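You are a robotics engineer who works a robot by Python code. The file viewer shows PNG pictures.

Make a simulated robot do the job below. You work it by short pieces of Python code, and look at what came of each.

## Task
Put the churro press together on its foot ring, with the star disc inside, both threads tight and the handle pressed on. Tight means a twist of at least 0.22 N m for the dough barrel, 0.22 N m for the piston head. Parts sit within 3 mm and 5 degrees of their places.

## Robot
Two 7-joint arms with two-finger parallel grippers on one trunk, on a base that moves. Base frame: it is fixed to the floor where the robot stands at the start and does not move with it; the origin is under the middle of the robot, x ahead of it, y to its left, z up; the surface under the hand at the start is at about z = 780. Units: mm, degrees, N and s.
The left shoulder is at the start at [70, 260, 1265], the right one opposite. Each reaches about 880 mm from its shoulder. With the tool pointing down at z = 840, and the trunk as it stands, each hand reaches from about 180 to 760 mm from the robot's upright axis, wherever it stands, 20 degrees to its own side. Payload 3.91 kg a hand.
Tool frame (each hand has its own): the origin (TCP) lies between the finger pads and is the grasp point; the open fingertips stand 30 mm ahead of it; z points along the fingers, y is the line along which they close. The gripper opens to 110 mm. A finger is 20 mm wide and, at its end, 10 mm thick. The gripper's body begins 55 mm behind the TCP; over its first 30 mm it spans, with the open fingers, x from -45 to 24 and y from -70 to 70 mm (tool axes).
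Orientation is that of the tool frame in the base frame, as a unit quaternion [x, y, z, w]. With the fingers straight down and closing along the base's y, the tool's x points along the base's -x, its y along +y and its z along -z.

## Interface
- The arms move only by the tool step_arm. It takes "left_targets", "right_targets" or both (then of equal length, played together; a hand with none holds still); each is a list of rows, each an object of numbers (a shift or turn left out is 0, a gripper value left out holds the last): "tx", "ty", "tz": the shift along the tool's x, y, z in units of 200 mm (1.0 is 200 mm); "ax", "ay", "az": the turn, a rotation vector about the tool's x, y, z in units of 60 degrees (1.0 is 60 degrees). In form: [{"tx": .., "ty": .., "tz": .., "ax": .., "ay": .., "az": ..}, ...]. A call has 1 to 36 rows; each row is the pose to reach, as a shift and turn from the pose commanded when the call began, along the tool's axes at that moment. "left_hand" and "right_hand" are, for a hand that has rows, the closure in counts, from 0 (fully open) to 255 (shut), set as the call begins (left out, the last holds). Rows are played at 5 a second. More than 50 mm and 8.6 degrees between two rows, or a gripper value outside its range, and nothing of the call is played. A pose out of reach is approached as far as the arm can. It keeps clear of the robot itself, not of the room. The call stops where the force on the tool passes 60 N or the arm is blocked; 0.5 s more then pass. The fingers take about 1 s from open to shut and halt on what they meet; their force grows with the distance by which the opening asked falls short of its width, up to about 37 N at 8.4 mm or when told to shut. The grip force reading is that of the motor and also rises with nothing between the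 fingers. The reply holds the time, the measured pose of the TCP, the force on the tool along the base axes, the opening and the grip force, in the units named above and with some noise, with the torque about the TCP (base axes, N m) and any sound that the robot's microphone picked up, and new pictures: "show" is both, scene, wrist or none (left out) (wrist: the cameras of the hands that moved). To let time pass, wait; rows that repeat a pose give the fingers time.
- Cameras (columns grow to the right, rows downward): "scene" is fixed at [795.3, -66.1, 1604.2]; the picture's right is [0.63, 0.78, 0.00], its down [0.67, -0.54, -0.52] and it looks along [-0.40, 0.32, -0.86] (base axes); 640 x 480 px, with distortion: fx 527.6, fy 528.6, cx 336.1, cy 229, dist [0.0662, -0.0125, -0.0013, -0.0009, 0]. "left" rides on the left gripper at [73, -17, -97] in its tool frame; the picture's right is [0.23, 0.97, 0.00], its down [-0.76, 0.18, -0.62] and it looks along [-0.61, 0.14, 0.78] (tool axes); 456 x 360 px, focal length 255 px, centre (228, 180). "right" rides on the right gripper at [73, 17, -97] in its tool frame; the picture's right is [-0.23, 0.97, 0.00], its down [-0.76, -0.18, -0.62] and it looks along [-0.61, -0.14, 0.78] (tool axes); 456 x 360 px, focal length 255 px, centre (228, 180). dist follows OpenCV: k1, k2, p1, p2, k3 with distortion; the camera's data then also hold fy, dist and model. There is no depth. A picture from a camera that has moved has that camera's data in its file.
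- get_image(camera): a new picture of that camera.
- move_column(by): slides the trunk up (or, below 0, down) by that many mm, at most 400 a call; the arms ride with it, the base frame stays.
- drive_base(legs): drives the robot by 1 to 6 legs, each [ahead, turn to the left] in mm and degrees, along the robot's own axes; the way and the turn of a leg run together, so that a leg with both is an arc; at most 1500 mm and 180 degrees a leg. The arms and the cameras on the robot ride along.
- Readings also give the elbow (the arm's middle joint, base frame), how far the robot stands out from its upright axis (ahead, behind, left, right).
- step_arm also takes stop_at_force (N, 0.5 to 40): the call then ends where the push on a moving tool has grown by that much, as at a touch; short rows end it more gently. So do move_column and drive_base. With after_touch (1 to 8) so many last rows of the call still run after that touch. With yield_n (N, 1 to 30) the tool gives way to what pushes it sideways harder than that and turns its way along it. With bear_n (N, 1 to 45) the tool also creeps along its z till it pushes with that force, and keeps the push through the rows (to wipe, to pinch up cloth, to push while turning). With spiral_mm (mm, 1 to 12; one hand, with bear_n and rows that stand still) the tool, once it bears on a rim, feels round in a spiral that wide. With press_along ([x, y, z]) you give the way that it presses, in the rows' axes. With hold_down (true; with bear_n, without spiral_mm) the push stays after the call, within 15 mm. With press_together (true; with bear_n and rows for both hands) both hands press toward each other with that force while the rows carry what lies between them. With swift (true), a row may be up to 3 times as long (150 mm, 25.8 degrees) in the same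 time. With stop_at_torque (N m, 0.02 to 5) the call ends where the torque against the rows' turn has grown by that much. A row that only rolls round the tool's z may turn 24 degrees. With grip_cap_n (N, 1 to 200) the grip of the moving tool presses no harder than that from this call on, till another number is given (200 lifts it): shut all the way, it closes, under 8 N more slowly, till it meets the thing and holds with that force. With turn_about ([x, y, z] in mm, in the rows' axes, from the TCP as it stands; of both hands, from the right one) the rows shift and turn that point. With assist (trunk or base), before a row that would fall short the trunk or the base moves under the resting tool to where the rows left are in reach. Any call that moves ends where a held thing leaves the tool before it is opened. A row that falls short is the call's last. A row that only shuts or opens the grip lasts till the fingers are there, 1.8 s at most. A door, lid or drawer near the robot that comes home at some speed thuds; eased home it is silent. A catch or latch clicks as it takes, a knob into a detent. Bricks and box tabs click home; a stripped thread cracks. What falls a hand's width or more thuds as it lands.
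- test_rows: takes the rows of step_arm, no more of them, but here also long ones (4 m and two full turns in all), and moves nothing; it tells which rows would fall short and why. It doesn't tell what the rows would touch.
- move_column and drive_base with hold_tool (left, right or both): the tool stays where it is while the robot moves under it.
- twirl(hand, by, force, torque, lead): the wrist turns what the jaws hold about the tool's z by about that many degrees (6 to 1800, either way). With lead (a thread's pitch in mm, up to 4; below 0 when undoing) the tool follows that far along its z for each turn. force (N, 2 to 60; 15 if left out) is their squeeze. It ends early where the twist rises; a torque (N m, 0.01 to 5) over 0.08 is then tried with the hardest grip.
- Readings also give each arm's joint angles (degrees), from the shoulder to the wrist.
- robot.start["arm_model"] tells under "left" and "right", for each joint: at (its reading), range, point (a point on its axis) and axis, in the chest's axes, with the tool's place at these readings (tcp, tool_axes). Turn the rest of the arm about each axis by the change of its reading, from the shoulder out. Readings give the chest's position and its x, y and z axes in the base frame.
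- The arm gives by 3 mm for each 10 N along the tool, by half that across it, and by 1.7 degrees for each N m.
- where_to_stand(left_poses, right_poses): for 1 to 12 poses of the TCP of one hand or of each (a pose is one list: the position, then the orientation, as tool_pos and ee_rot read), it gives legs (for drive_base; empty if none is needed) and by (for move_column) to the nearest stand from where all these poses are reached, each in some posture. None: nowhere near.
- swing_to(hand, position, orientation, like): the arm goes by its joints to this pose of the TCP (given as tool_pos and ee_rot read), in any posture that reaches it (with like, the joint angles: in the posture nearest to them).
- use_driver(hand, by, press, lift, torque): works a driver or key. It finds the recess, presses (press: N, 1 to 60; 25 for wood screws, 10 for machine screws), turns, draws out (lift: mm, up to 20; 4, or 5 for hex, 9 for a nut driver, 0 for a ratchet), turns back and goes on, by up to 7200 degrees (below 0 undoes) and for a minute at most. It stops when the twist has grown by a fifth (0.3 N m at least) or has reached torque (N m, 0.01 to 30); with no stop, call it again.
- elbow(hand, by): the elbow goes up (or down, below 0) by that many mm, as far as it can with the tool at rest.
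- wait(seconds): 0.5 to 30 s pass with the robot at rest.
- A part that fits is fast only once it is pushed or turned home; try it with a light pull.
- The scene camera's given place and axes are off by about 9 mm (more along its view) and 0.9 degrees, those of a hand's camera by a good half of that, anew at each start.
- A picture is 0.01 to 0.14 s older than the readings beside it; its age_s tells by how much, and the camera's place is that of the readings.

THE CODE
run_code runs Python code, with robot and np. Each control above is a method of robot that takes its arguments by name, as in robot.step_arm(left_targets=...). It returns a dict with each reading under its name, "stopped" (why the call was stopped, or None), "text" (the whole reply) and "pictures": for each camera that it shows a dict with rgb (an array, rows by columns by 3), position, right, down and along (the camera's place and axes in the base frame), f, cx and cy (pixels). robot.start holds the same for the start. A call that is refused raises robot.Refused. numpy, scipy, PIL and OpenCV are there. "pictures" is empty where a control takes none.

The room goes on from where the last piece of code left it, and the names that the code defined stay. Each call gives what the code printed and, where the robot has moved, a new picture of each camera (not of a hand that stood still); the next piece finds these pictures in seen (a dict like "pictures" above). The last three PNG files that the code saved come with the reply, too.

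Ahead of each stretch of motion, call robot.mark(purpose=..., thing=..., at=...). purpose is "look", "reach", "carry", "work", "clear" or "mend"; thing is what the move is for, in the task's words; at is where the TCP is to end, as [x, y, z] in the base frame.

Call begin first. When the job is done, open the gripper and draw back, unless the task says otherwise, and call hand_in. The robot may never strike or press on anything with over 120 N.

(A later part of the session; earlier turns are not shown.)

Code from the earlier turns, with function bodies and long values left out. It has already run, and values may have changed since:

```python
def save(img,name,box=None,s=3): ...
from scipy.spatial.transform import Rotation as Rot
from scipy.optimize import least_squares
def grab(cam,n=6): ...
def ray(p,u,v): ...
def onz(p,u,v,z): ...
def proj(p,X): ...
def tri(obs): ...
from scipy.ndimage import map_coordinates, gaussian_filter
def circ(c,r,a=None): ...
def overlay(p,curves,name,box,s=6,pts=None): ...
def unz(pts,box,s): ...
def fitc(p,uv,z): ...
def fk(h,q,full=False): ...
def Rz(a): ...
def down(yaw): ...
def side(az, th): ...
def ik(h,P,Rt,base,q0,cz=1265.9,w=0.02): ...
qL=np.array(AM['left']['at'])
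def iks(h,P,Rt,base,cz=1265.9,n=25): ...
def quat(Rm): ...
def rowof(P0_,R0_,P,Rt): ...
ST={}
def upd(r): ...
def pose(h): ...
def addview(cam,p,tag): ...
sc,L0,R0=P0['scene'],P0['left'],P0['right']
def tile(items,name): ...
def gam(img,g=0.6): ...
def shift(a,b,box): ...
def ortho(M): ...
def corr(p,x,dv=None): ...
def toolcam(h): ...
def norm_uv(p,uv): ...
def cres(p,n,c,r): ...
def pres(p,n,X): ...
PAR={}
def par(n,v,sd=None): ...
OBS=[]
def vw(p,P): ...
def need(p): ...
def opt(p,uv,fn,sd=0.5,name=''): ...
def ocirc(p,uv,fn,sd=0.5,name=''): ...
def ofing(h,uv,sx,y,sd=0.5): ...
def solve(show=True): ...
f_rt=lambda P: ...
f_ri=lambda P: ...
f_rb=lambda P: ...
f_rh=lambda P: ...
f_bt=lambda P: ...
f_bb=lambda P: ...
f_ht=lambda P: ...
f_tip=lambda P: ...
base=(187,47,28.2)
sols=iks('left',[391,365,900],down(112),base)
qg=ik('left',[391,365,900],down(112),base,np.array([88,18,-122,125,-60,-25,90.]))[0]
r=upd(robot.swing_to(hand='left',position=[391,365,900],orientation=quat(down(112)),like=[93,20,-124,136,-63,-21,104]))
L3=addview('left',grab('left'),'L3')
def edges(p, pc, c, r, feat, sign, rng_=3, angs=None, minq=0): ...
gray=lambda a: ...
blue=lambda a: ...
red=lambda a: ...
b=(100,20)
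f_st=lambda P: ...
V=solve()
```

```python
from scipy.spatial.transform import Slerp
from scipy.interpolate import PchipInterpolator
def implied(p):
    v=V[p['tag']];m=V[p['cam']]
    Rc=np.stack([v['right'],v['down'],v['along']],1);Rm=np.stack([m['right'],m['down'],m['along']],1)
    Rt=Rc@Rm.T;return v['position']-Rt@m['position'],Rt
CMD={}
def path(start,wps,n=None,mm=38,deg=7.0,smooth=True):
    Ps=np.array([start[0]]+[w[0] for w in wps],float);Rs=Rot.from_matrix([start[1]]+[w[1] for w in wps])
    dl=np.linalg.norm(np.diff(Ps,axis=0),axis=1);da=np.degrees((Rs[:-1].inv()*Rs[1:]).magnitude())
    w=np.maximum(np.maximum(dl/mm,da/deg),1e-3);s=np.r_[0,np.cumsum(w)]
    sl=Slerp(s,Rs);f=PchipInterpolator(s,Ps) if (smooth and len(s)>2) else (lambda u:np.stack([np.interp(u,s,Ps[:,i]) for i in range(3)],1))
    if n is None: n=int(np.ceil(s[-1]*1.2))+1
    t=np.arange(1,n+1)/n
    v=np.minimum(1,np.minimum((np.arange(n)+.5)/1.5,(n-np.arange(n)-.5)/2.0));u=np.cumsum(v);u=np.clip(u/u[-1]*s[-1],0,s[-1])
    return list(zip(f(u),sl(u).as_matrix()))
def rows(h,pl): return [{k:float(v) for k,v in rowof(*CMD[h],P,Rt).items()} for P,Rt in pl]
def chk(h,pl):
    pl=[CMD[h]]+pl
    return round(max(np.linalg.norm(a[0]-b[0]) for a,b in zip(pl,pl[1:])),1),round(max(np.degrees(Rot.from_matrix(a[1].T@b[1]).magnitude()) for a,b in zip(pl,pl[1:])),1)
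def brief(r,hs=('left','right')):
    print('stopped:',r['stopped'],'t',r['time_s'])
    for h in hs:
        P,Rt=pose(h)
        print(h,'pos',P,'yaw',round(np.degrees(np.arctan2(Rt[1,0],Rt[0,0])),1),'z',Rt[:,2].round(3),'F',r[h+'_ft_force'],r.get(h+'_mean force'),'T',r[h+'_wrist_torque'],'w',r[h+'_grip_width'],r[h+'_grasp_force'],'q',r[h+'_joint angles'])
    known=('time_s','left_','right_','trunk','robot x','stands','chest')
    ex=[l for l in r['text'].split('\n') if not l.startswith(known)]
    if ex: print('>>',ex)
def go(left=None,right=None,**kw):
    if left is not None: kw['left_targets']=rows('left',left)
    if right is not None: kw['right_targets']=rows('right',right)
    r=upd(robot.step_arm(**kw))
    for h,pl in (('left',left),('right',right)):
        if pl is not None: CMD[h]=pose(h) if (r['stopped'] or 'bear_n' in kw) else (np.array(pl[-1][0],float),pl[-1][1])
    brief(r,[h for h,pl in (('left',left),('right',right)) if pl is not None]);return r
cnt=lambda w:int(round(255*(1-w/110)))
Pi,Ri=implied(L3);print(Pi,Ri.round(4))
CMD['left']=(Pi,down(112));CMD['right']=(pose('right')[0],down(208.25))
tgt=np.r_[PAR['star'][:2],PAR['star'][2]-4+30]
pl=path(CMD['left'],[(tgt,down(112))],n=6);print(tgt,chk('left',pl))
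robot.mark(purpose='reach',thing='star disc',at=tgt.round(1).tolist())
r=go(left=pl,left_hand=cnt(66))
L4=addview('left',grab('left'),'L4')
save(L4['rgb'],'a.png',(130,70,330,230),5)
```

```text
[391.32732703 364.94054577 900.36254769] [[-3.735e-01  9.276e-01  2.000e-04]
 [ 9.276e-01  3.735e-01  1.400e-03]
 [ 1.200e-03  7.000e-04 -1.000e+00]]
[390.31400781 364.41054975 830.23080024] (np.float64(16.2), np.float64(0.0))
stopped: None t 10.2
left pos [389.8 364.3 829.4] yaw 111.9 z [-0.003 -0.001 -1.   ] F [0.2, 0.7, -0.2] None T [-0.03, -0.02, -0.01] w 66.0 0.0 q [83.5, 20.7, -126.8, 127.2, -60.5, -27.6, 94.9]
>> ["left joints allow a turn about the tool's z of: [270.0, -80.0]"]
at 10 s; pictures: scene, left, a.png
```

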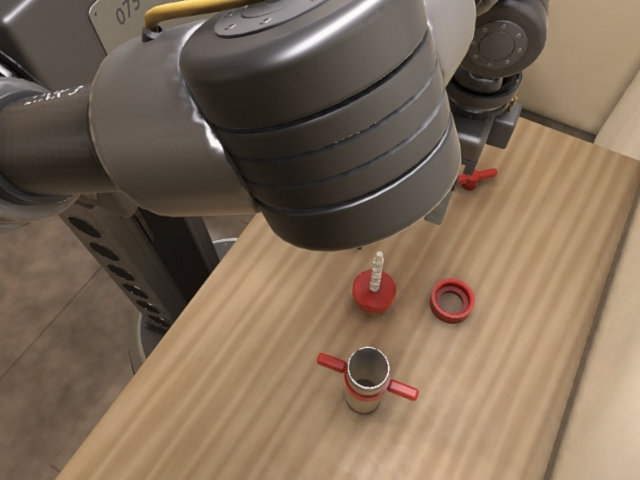

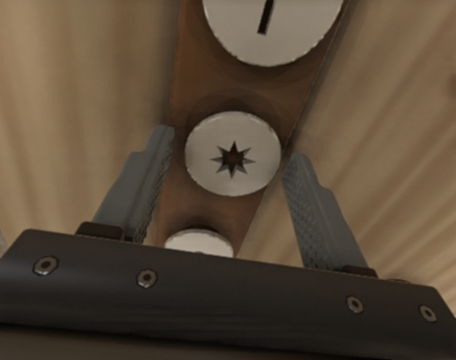

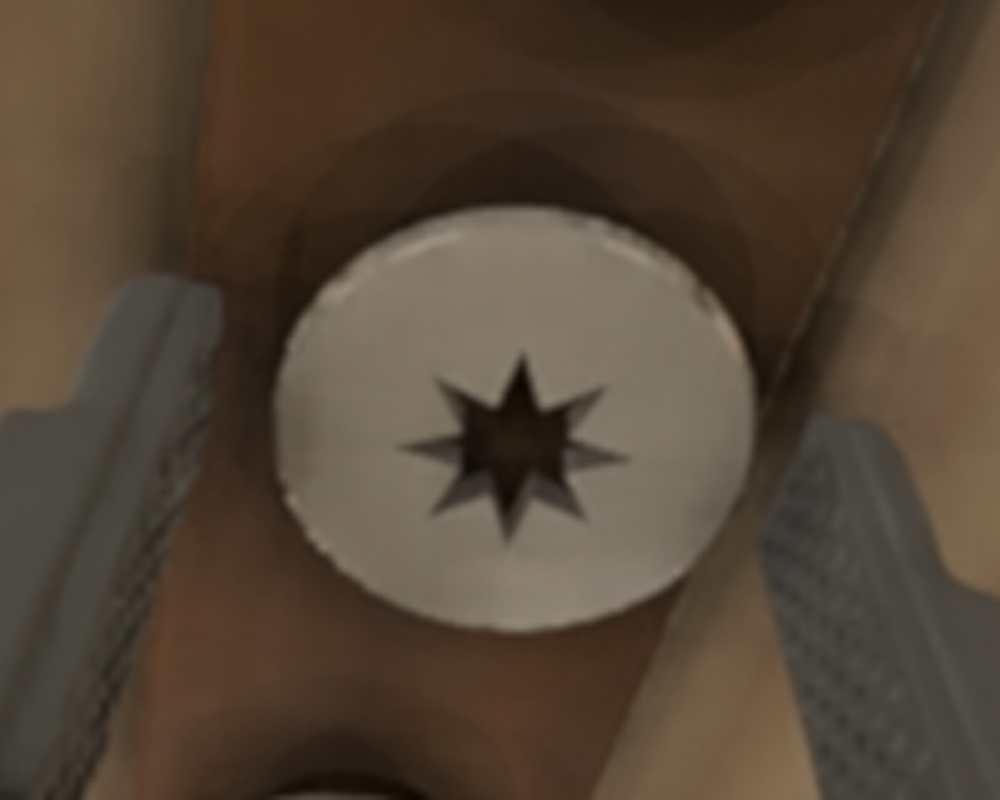

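```python
b=(130,70)
opt(L4,unz([(515,453)],b,5)[0],'star',0.4)
for uv,sx,y in [((223,292),1,-33),((806,417),1,33),((759,545),-1,33)]: ofing('left',unz([uv],b,5)[0],sx,y)
V=solve(False)
e=edges(L4,V['L4'],PAR['star'],27,blue,-1,3,np.arange(195,390,5));ocirc(L4,e,f_st,0.3,'st')
par('dt',4)
f_sb=lambda P:(P['star']-np.r_[0,0,P['dt']],P['dr'][0])
e2=edges(L4,V['L4'],PAR['star']-[0,0,4],27,blue,-1,3,np.arange(70,160,5));ocirc(L4,e2,f_sb,0.4,'sb')
V=solve()
Pi,Ri=implied(L4);print(Pi,'disc top in tool',Ri.T@(PAR['star']-Pi))
overlay(V['L4'],[circ(PAR['star'],PAR['dr'][0]),circ(*f_sb(PAR))],'a.png',(160,90,310,210),6,np.r_[e,e2])
```

```text
scene [-0.47  0.29  0.27 -7.03 -4.06 -6.14] +- [0.2 0.1 0.2 2.3 2.4 3. ]
left [ 0.23 -0.47 -0.22 -0.41 -5.66  0.93] +- [0.2 0.2 0.1 0.6 0.6 0.5]
right [-0.59 -0.26  0.37  5.    2.32 17.03] +- [0.2 0.2 0.1 0.4 0.5 0.5]
tz [779.] +- [1.8]
fw [9.44] +- [0.1]
fz [29.93] +- [0.5]
star [390.68 364.47 803.39] +- [0.7 0.7 1.3]
round [421.11 276.42 803.98] +- [0.8 0.9 1.4]
slit [358.27 435.33 803.62] +- [0.9 0.8 2. ]
hand [493.22 502.27 808.76] +- [1.1 1.  1.7]
c1 [405.28 221.58 784.23] +- [0.9 1.  1.5]
c2 [470.87 247.91 784.93] +- [1.  1.  1.4]
c3 [374.34 489.37 785.47] +- [0.9 0.9 1.9]
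c4 [309.45 463.03 785.49] +- [0.9 0.9 2.3]
ring [645.26 298.61] +- [1.  1.1]
ringd [23.49 35.26 28.79 19.92  8.02] +- [1.  0.2 0.3 0.3 1.3]
bar [666.25  86.36] +- [1.2 1. ]
bard [148.94  27.39] +- [1.1 0.2]
head [558.16 199.99] +- [0.9 0.9]
headd [ 51.97  33.84 167.56] +- [1.6 0.4 1.6]
dr [27.06] +- [0.2]
dt [4.78] +- [0.6]
[('right0:bb', 1.8), ('left:finger', 1.5), ('left:finger', 2.0)]
[389.05142841 365.35911501 830.71168831] disc top in tool [-1.44927929  1.16402119 27.32507928]
at 10 s; pictures: a.png
```

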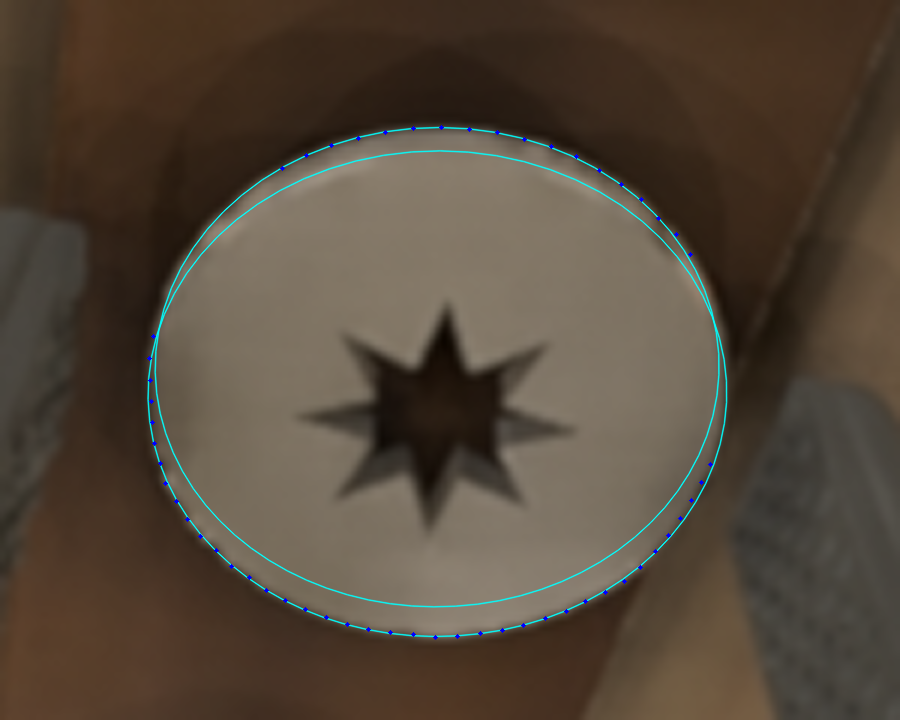

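```python
CMD['left']=(Pi,down(112))
tgt=np.r_[PAR['star'][:2],PAR['star'][2]+25.8]
robot.mark(purpose='reach',thing='star disc',at=tgt.round(1).tolist())
r=go(left=[(tgt,down(112))]*4,left_hand=255,grip_cap_n=18)
L5=addview('left',grab('left'),'L5')
save(L5['rgb'],'a.png',(130,70,330,230),5)
```

```text
stopped: None t 11.5
left pos [390.5 362.9 829. ] yaw 111.9 z [-0.003 -0.001 -1.   ] F [0.3, 0.3, 0.3] [0.08, 0.09, 0.03] T [0.03, -0.02, -0.04] w 51.9 15.9 q [83.3, 20.5, -126.6, 126.9, -60.6, -27.5, 94.9]
>> ["left joints allow a turn about the tool's z of: [270.0, -80.0]"]
at 12 s; pictures: scene, left, a.png
```

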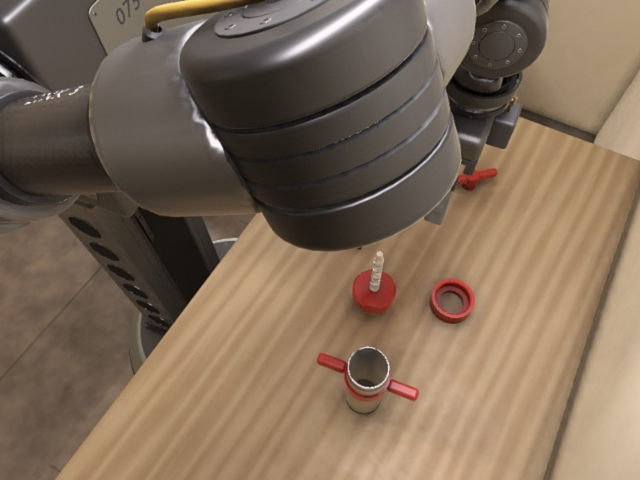

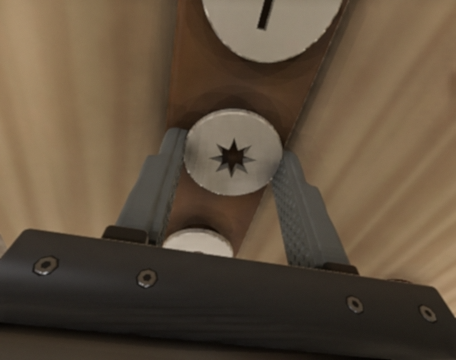

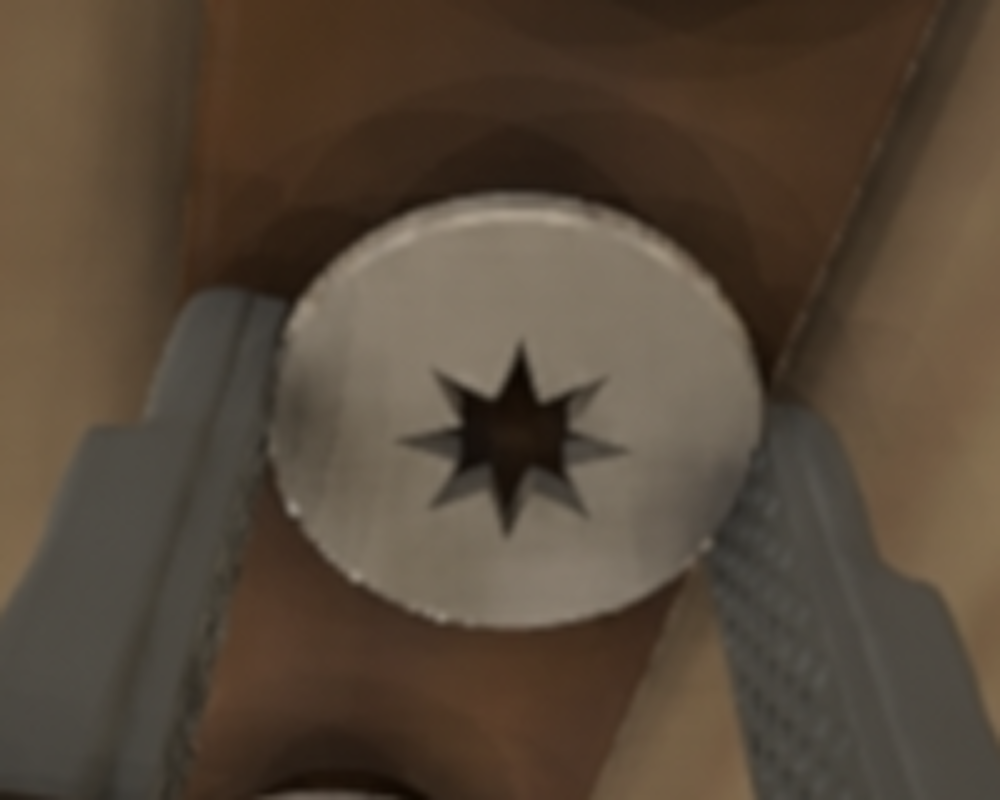

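```python
P=CMD['left'][0];rg=PAR['ring'];br=PAR['bar']
pl=path(CMD['left'],[(P+[4,0,35],down(110)),(np.r_[P[:2]+0.3*(rg-P[:2]),893],down(85)),(np.r_[rg,880],down(15))],n=20)
pr=path(CMD['right'],[(np.r_[br,1005],down(186))],n=12);pr+= [pr[-1]]*8
print(chk('left',pl),chk('right',pr))
t=robot.test_rows(left_targets=rows('left',pl),right_targets=rows('right',pr))['text'];print(t)
if 'short' not in t:
    robot.mark(purpose='carry',thing='star disc',at=[round(rg[0],1),round(rg[1],1),880])
    r=go(left=pl,right=pr,right_hand=cnt(80))
    L6=addview('left',grab('left'),'L6');R6=addview('right',grab('right'),'R6')
    save(L6['rgb'],'a.png',(130,40,330,230),5);save(R6['rgb'],'b.png',None,2)
```

```text
(np.float64(25.3), np.float64(5.5)) (np.float64(22.7), np.float64(2.2))
every row is in reach
stopped: None t 16.0
left pos [646.3 296.2 878.1] yaw 15.3 z [ 0.  0. -1.] F [0.0, 0.0, -0.9] None T [0.0, -0.03, 0.02] w 51.9 16.4 q [93.7, -7.3, -126.9, 77.7, -54.0, 11.0, -15.7]
right pos [ 665.6   86.7 1006.2] yaw -174.0 z [ 0.006  0.002 -1.   ] F [0.4, 0.0, 0.2] None T [-0.02, -0.01, 0.0] w 80.0 0.0 q [108.8, 26.4, -117.5, 122.6, -65.4, 4.1, -154.7]
>> ["left joints allow a turn about the tool's z of: [170.0, -200.0]", "right joints allow a turn about the tool's z of: [320.0, -10.0]"]
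at 16 s; pictures: scene, right, left, a.png, b.png
```

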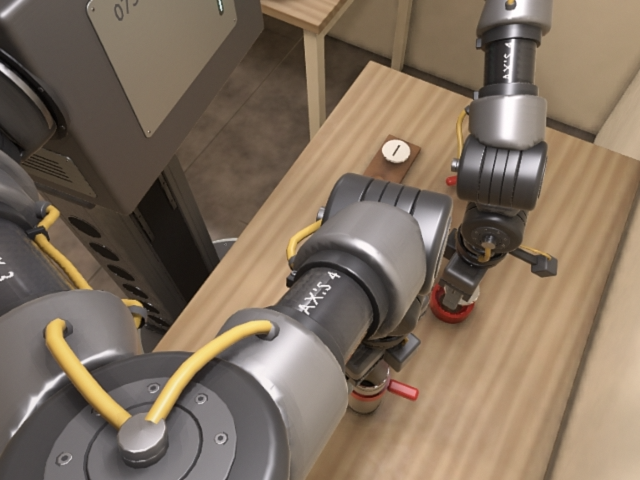

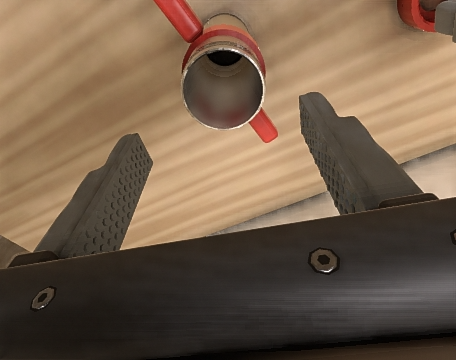

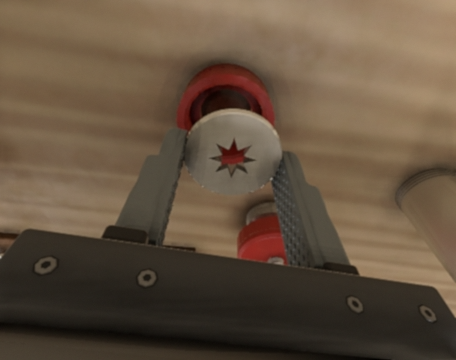

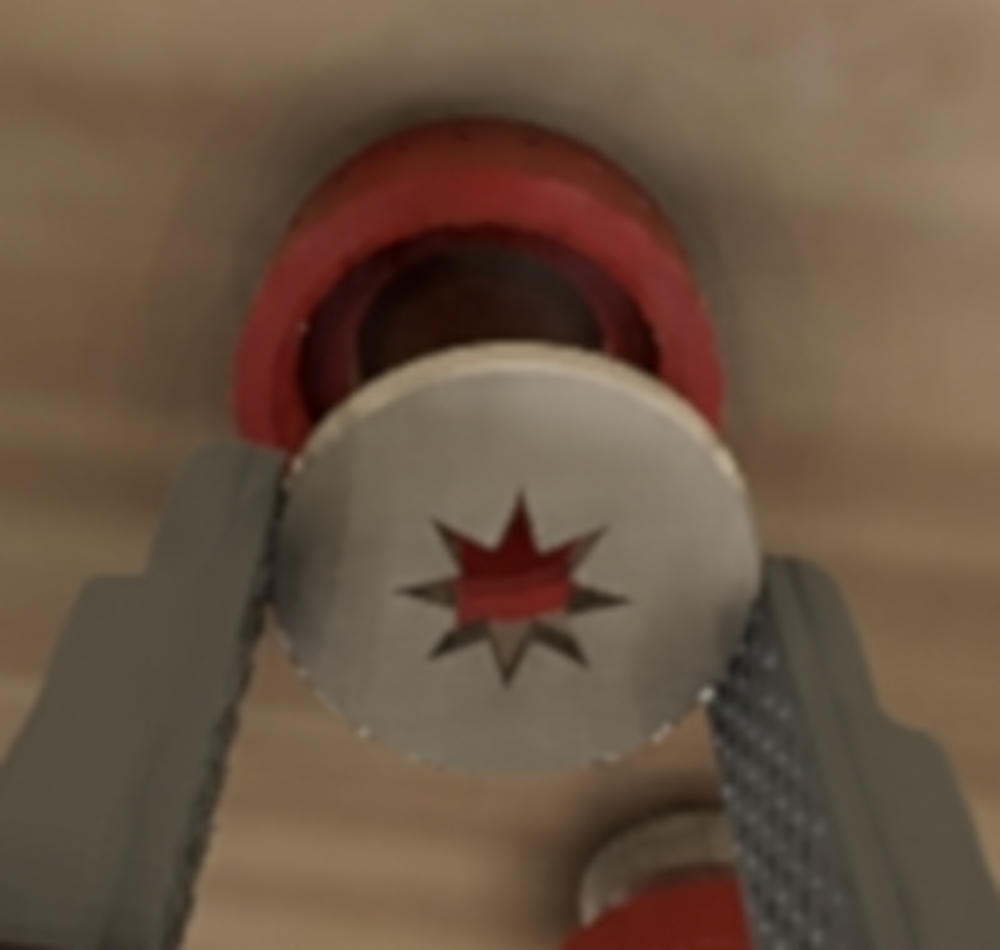

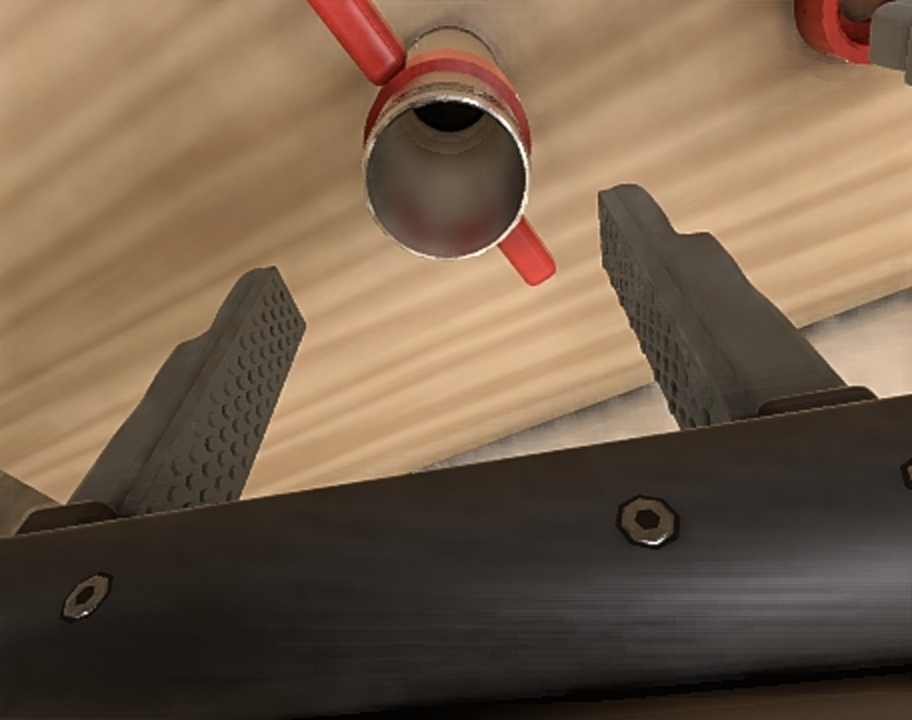

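```python
b=(130,40)
ocirc(L6,unz([(233,405),(240,345),(272,278),(330,218),(400,180),(480,167),(560,180),(640,232),(700,310),(724,390)],b,5),f_rt,0.5,'rt')
ocirc(L6,unz([(298,390),(303,335),(335,280),(400,238),(480,224),(560,242),(625,290),(657,350)],b,5),f_ri,0.5,'ri')
ocirc(L6,unz([(292,222),(345,165),(410,127),(475,116),(550,128),(620,172),(668,228)],b,5),f_rb,0.5,'rb')
opt(L6,unz([(515,596)],b,5)[0],lambda P:np.zeros(3),1e6,'dummy')
need(R6);V=solve(False)
e=edges(R6,V['R6'],*f_bt(PAR),gray,-1,3,np.arange(0,360,8))
save(R6['rgb'],'a.png',(165,0,285,140),7)
overlay(V['R6'],[circ(*f_bt(PAR)),circ(*f_bb(PAR))],'b.png',(165,0,285,140),7,e)
overlay(V['L6'],[circ(*f(PAR)) for f in(f_rt,f_ri,f_rb,f_rh)],'c.png',(165,50,295,170),7)
```

```text
at 16 s; pictures: a.png, b.png, c.png
```

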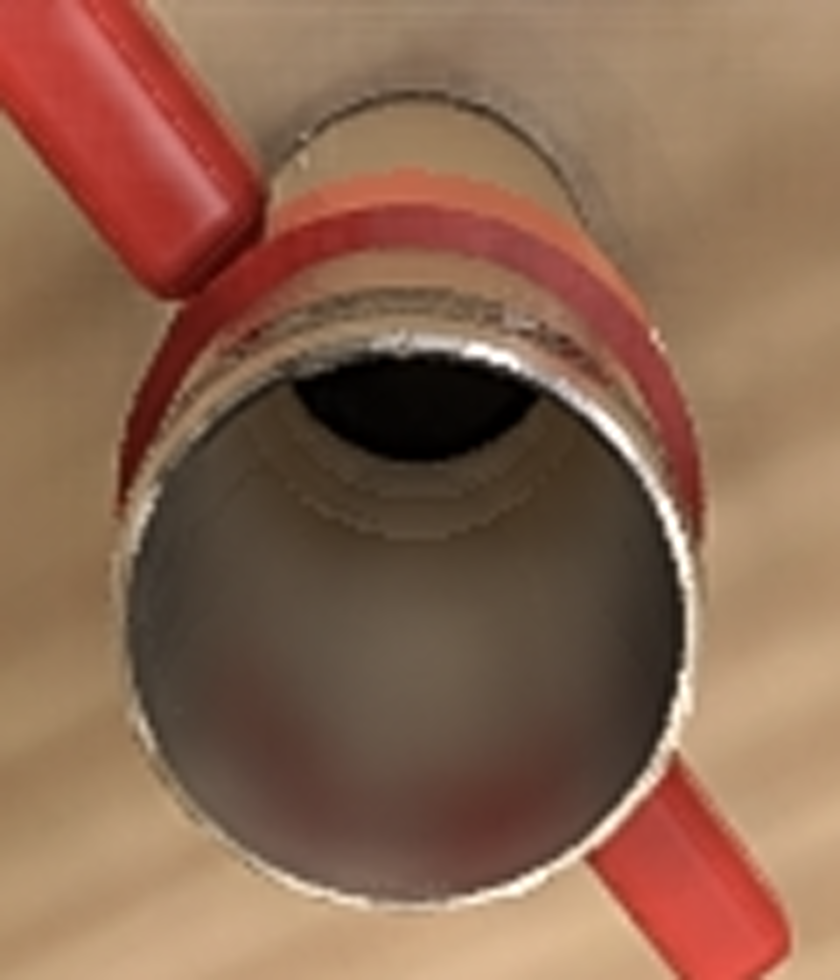

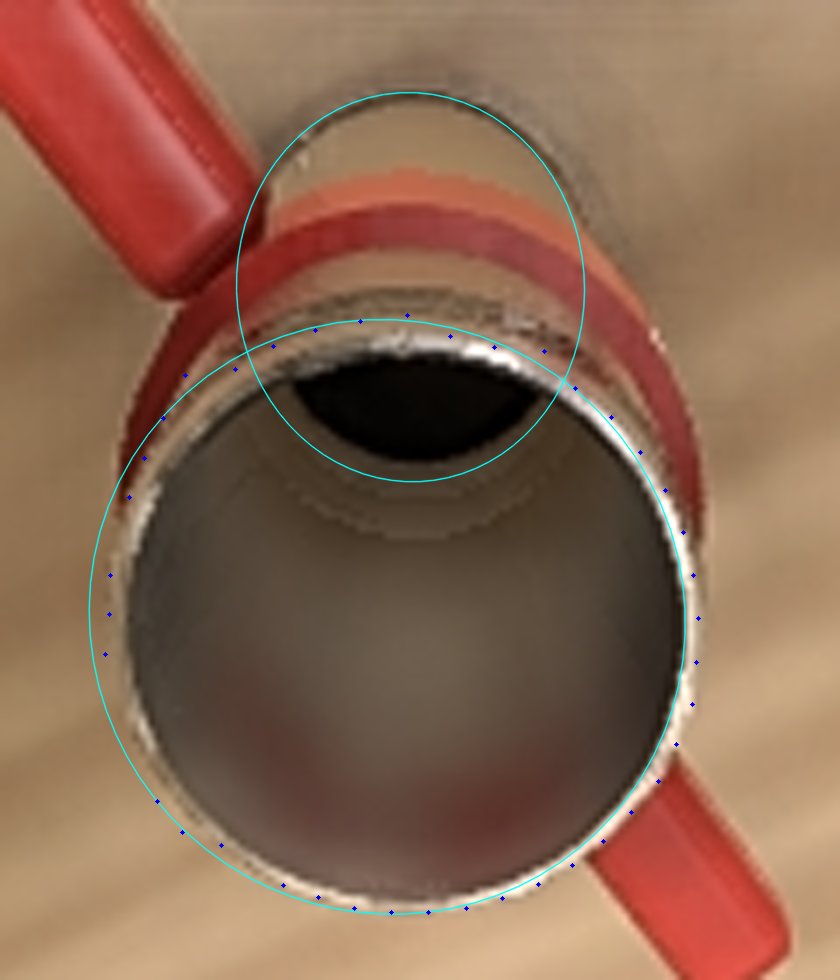

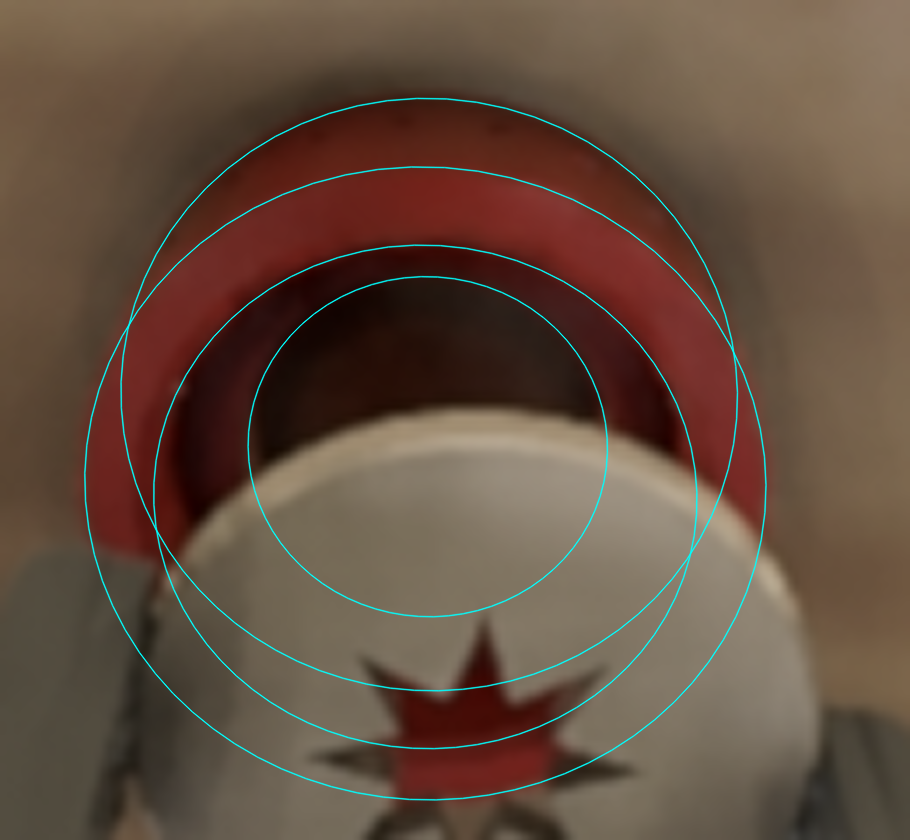

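```python
OBS[:]=[o for o in OBS if o[0] not in('L6:ri','L6:dummy','L6:rt')]
b=(165,0)
ocirc(R6,unz([(113,620),(135,500),(210,400),(300,352),(400,335),(520,358),(620,432),(685,540),(698,640),(660,775),(590,858),(500,900),(410,912),(300,890),(200,826),(135,730)],b,7),f_bt,0.4,'bt')
ocirc(R6,unz([(275,172),(330,118),(415,93),(490,110),(555,165),(582,215)],b,7),f_bb,0.5,'bb')
for uv,sx,y in [((137.3,132.7),1,-40),((153.0,162.2),-1,-40),((298.8,95.2),1,40),((301,131.5),-1,40)]: pass
L6b=grab('left',16);L6['rgb']=L6b['rgb']
im=L6['rgb'].astype(float)
save(np.clip((im[...,0]-20)*2.4,0,255).astype(np.uint8),'a.png',(165,50,295,170),7)
save(np.clip(red(im)*1.8,0,255).astype(np.uint8),'b.png',(165,50,295,170),7)
sc6=grab('scene');save(sc6['rgb'],'c.png',(400,200,580,340),6)
```

```text
at 16 s; pictures: a.png, b.png, c.png
```

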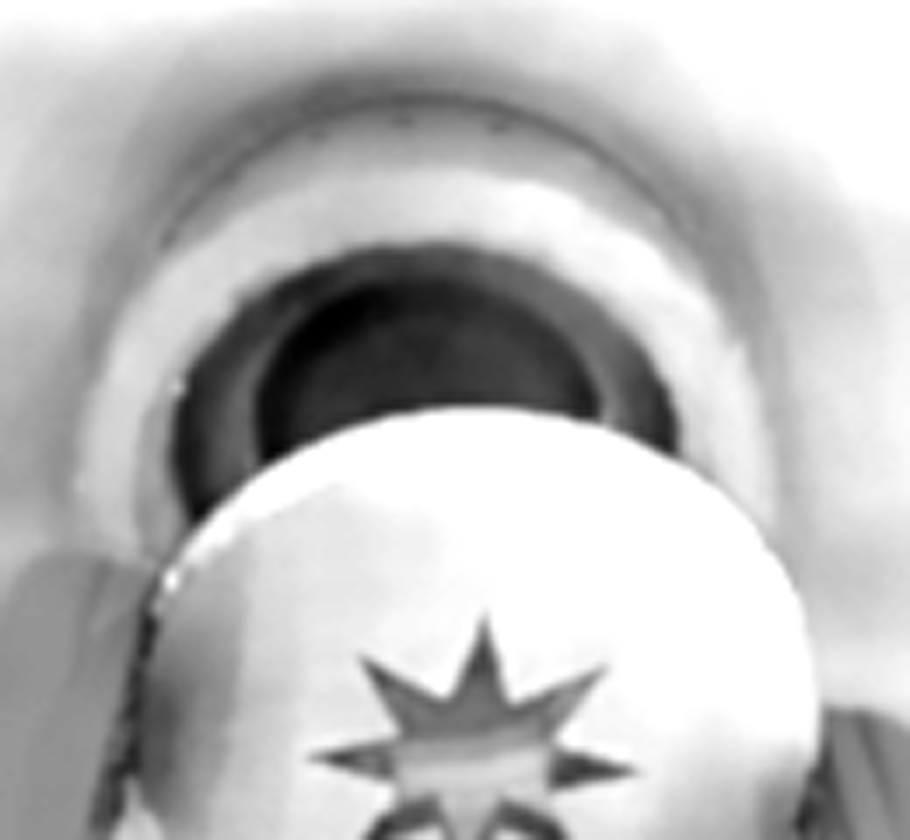

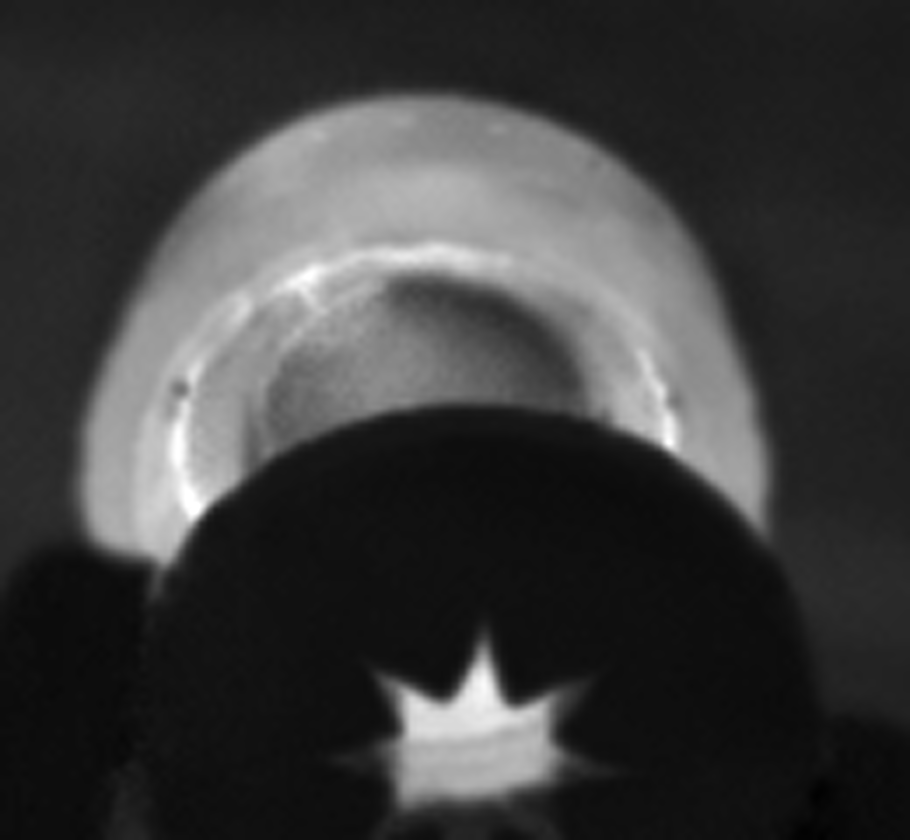

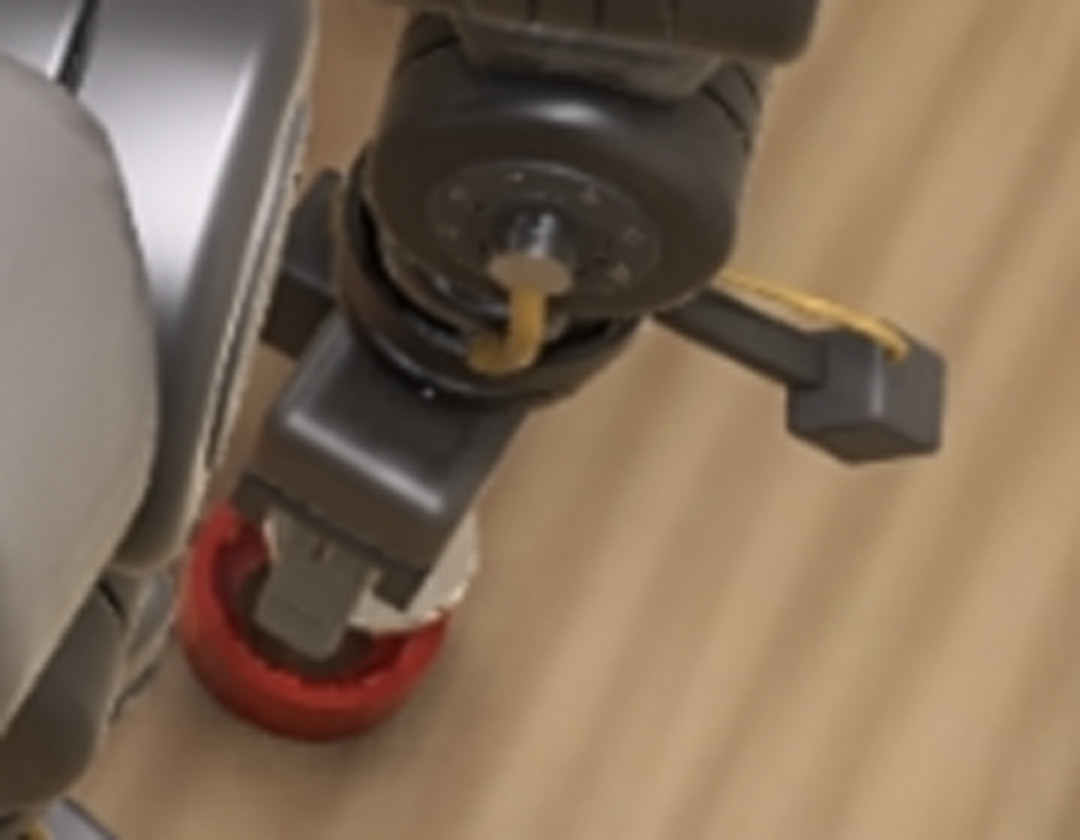

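```python
b=(165,50)
par('rin',29.5,2)
f_rin=lambda P:(np.r_[P['ring'],P['tz']+P['ringd'][0]],P['rin'][0])
ocirc(L6,unz([(79,490),(84,430),(115,335),(180,255),(290,192),(420,167),(540,185),(660,255),(740,350),(768,430),(773,490)],b,7),f_rt,0.4,'rt')
ocirc(L6,unz([(136,490),(150,420),(178,365),(240,297),(330,254),(430,243),(530,262),(610,310),(665,380)],b,7),f_rin,0.5,'rin')
ocirc(L6,unz([(400,744),(470,735),(540,722)],b,7),f_rin,0.5,'rin2')
ocirc(L6,unz([(405,806),(470,799),(545,783)],b,7),f_rt,0.6,'rt2')
V=solve()
Pi,Ri=implied(L6);print(Pi,Ri.round(4))
# disc in tool frame
tc=dict(V['left'])
def tool_circle(tc,uv,r=None,z=None):
    n=norm_uv(tc,uv)
    def f(x):
        return cres(tc,n,np.array([x[0],x[1],x[2] if z is None else z]),x[2] if r is None else r)
    s=least_squares(f,[0,0,26 if z is None else 27.]);return s.x.round(2),np.std(s.fun).round(2)
e=edges(L5,tc,np.array([0,0,26.]),27,blue,-1,3,np.arange(110,250,4));e=np.r_[e,edges(L5,tc,np.array([0,0,26.]),27,blue,-1,3,[60,65,70,290,295,300])]
print('disc L5',tool_circle(tc,e,r=27.06),shift(L5,L6,(212,135,254,180)))
for z in (25,26,27): print('star centre',onz(tc,*unz([(515,596)],(130,40),5)[0],z))
print('ring top in tool',Ri.T@(f_rt(PAR)[0]-Pi))
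overlay(V['L6'],[circ(*f(PAR)) for f in(f_rt,f_rin,f_rb,f_rh)],'c.png',(165,50,295,170),7)
tc['rgb']=L6['rgb'];overlay(tc,[circ([0,0,26],27.06),circ([0,0,30.8],27.06)],'b.png',(170,95,300,205),7)
```

```text
scene [-0.4   0.27  0.15 -6.13 -3.89 -3.43] +- [0.1 0.1 0.1 2.1 2.3 2.5]
left [ 0.26 -0.38 -0.21 -0.64 -5.59  0.84] +- [0.2 0.2 0.1 0.5 0.6 0.5]
right [-0.7  -0.09  0.33  4.59  2.07 16.88] +- [0.1 0.1 0.1 0.3 0.4 0.5]
tz [779.2] +- [1.3]
fw [9.45] +- [0.1]
fz [29.92] +- [0.5]
star [390.3  364.98 804.17] +- [0.6 0.6 1.2]
round [420.75 277.2  804.54] +- [0.8 0.8 1.3]
slit [357.86 435.6  804.43] +- [0.8 0.8 1.9]
hand [492.3  502.54 809.62] +- [1.  0.9 1.6]
c1 [405.03 222.5  784.76] +- [0.8 0.9 1.4]
c2 [470.4  248.87 785.52] +- [0.9 0.9 1.4]
c3 [373.79 489.57 786.36] +- [0.9 0.8 1.8]
c4 [309.12 463.19 786.36] +- [0.9 0.9 2.3]
ring [644.2  299.88] +- [0.7 0.7]
ringd [23.73 35.1  28.72 19.87  8.36] +- [0.7 0.2 0.2 0.2 1.2]
bar [665.69  88.05] +- [0.8 0.7]
bard [148.71  27.18] +- [0.9 0.2]
head [557.49 201.19] +- [0.7 0.7]
headd [ 51.98  33.78 167.03] +- [1.4 0.4 1.4]
dr [26.94] +- [0.2]
dt [4.66] +- [0.6]
rin [28.21] +- [0.2]
[('right0:bb', 1.9), ('left:finger', 1.4), ('left:finger', 2.1), ('L6:rt', 1.2), ('L6:rin', 1.4), ('L6:rin2', 2.7)]
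[649.02301471 297.55908338 879.25175905] [[ 0.9646  0.2638  0.0016]
 [ 0.2638 -0.9646  0.0026]
 [ 0.0022 -0.002  -1.    ]]
disc L5 (array([ 2.21,  0.09, 23.55]), np.float64(0.29)) [-0.02861577  0.05692785]
star centre [ 0.78378719  0.78441834 25.        ]
star centre [ 0.14047585  0.94806583 26.        ]
star centre [-0.50283549  1.11171331 27.        ]
ring top in tool [-4.20873716 -3.35365125 76.31677783]
at 16 s; pictures: c.png, b.png
```

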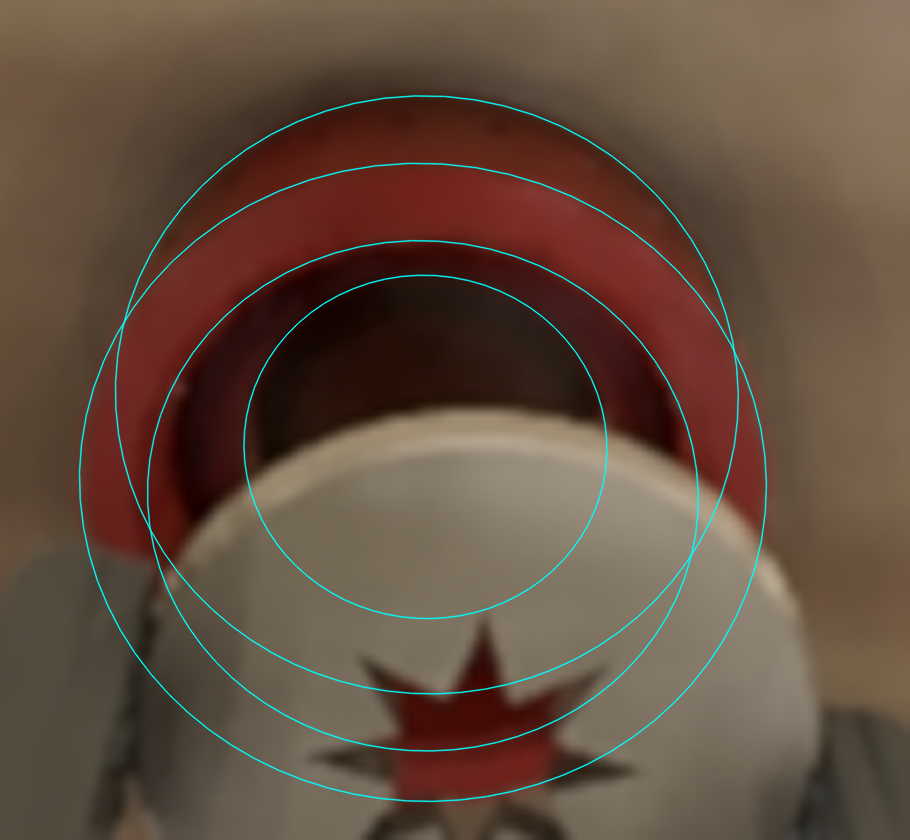

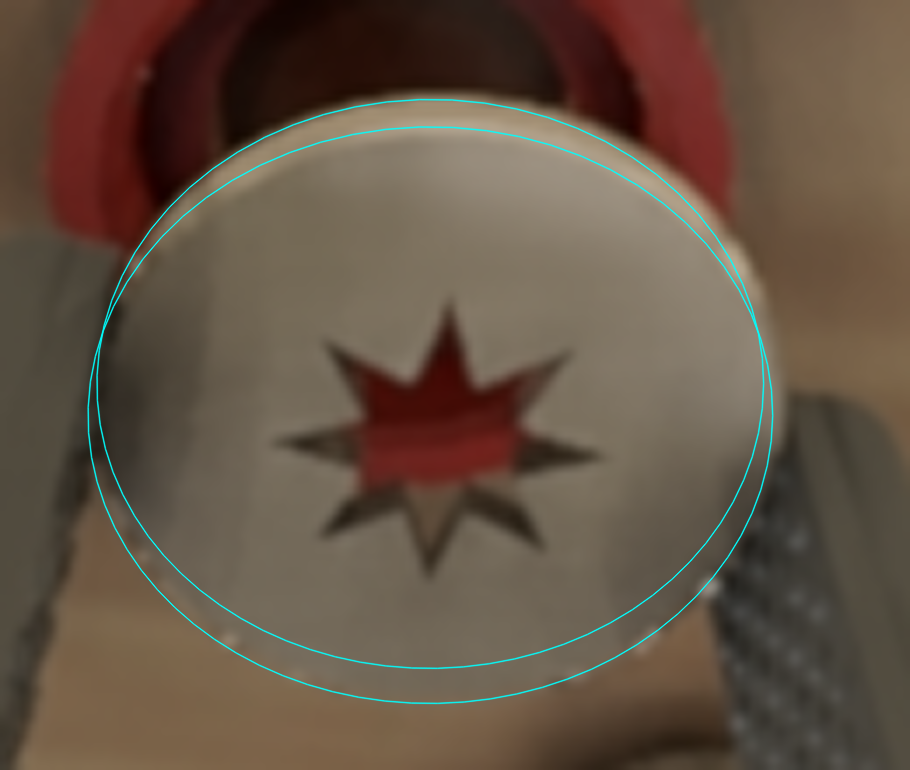

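```python
disc_t=np.array([0.3,0.9,0])
CMD['left']=(Pi,down(15))
rt=f_rt(PAR)[0]
tgt=rt-down(15)@disc_t+[0,0,30+6]
robot.mark(purpose='carry',thing='star disc',at=tgt.round(1).tolist())
r=go(left=path(CMD['left'],[(tgt,down(15))],n=5))
L7=addview('left',grab('left',12),'L7')
im=L7['rgb'].astype(float)
save(gam(L7['rgb'],0.7),'a.png',(150,70,320,220),6)
save(np.clip(red(im)*1.8,0,255).astype(np.uint8),'b.png',(150,70,320,220),6)
```

```text
stopped: None t 17.4
left pos [642.3 300.6 838.2] yaw 15.3 z [ 0.  0. -1.] F [0.3, -0.4, -0.2] None T [0.02, 0.0, 0.02] w 51.9 16.2 q [88.8, -7.2, -127.5, 74.4, -53.4, 8.2, -18.3]
>> ["left joints allow a turn about the tool's z of: [160.0, -210.0]"]
at 17 s; pictures: scene, left, a.png, b.png
```

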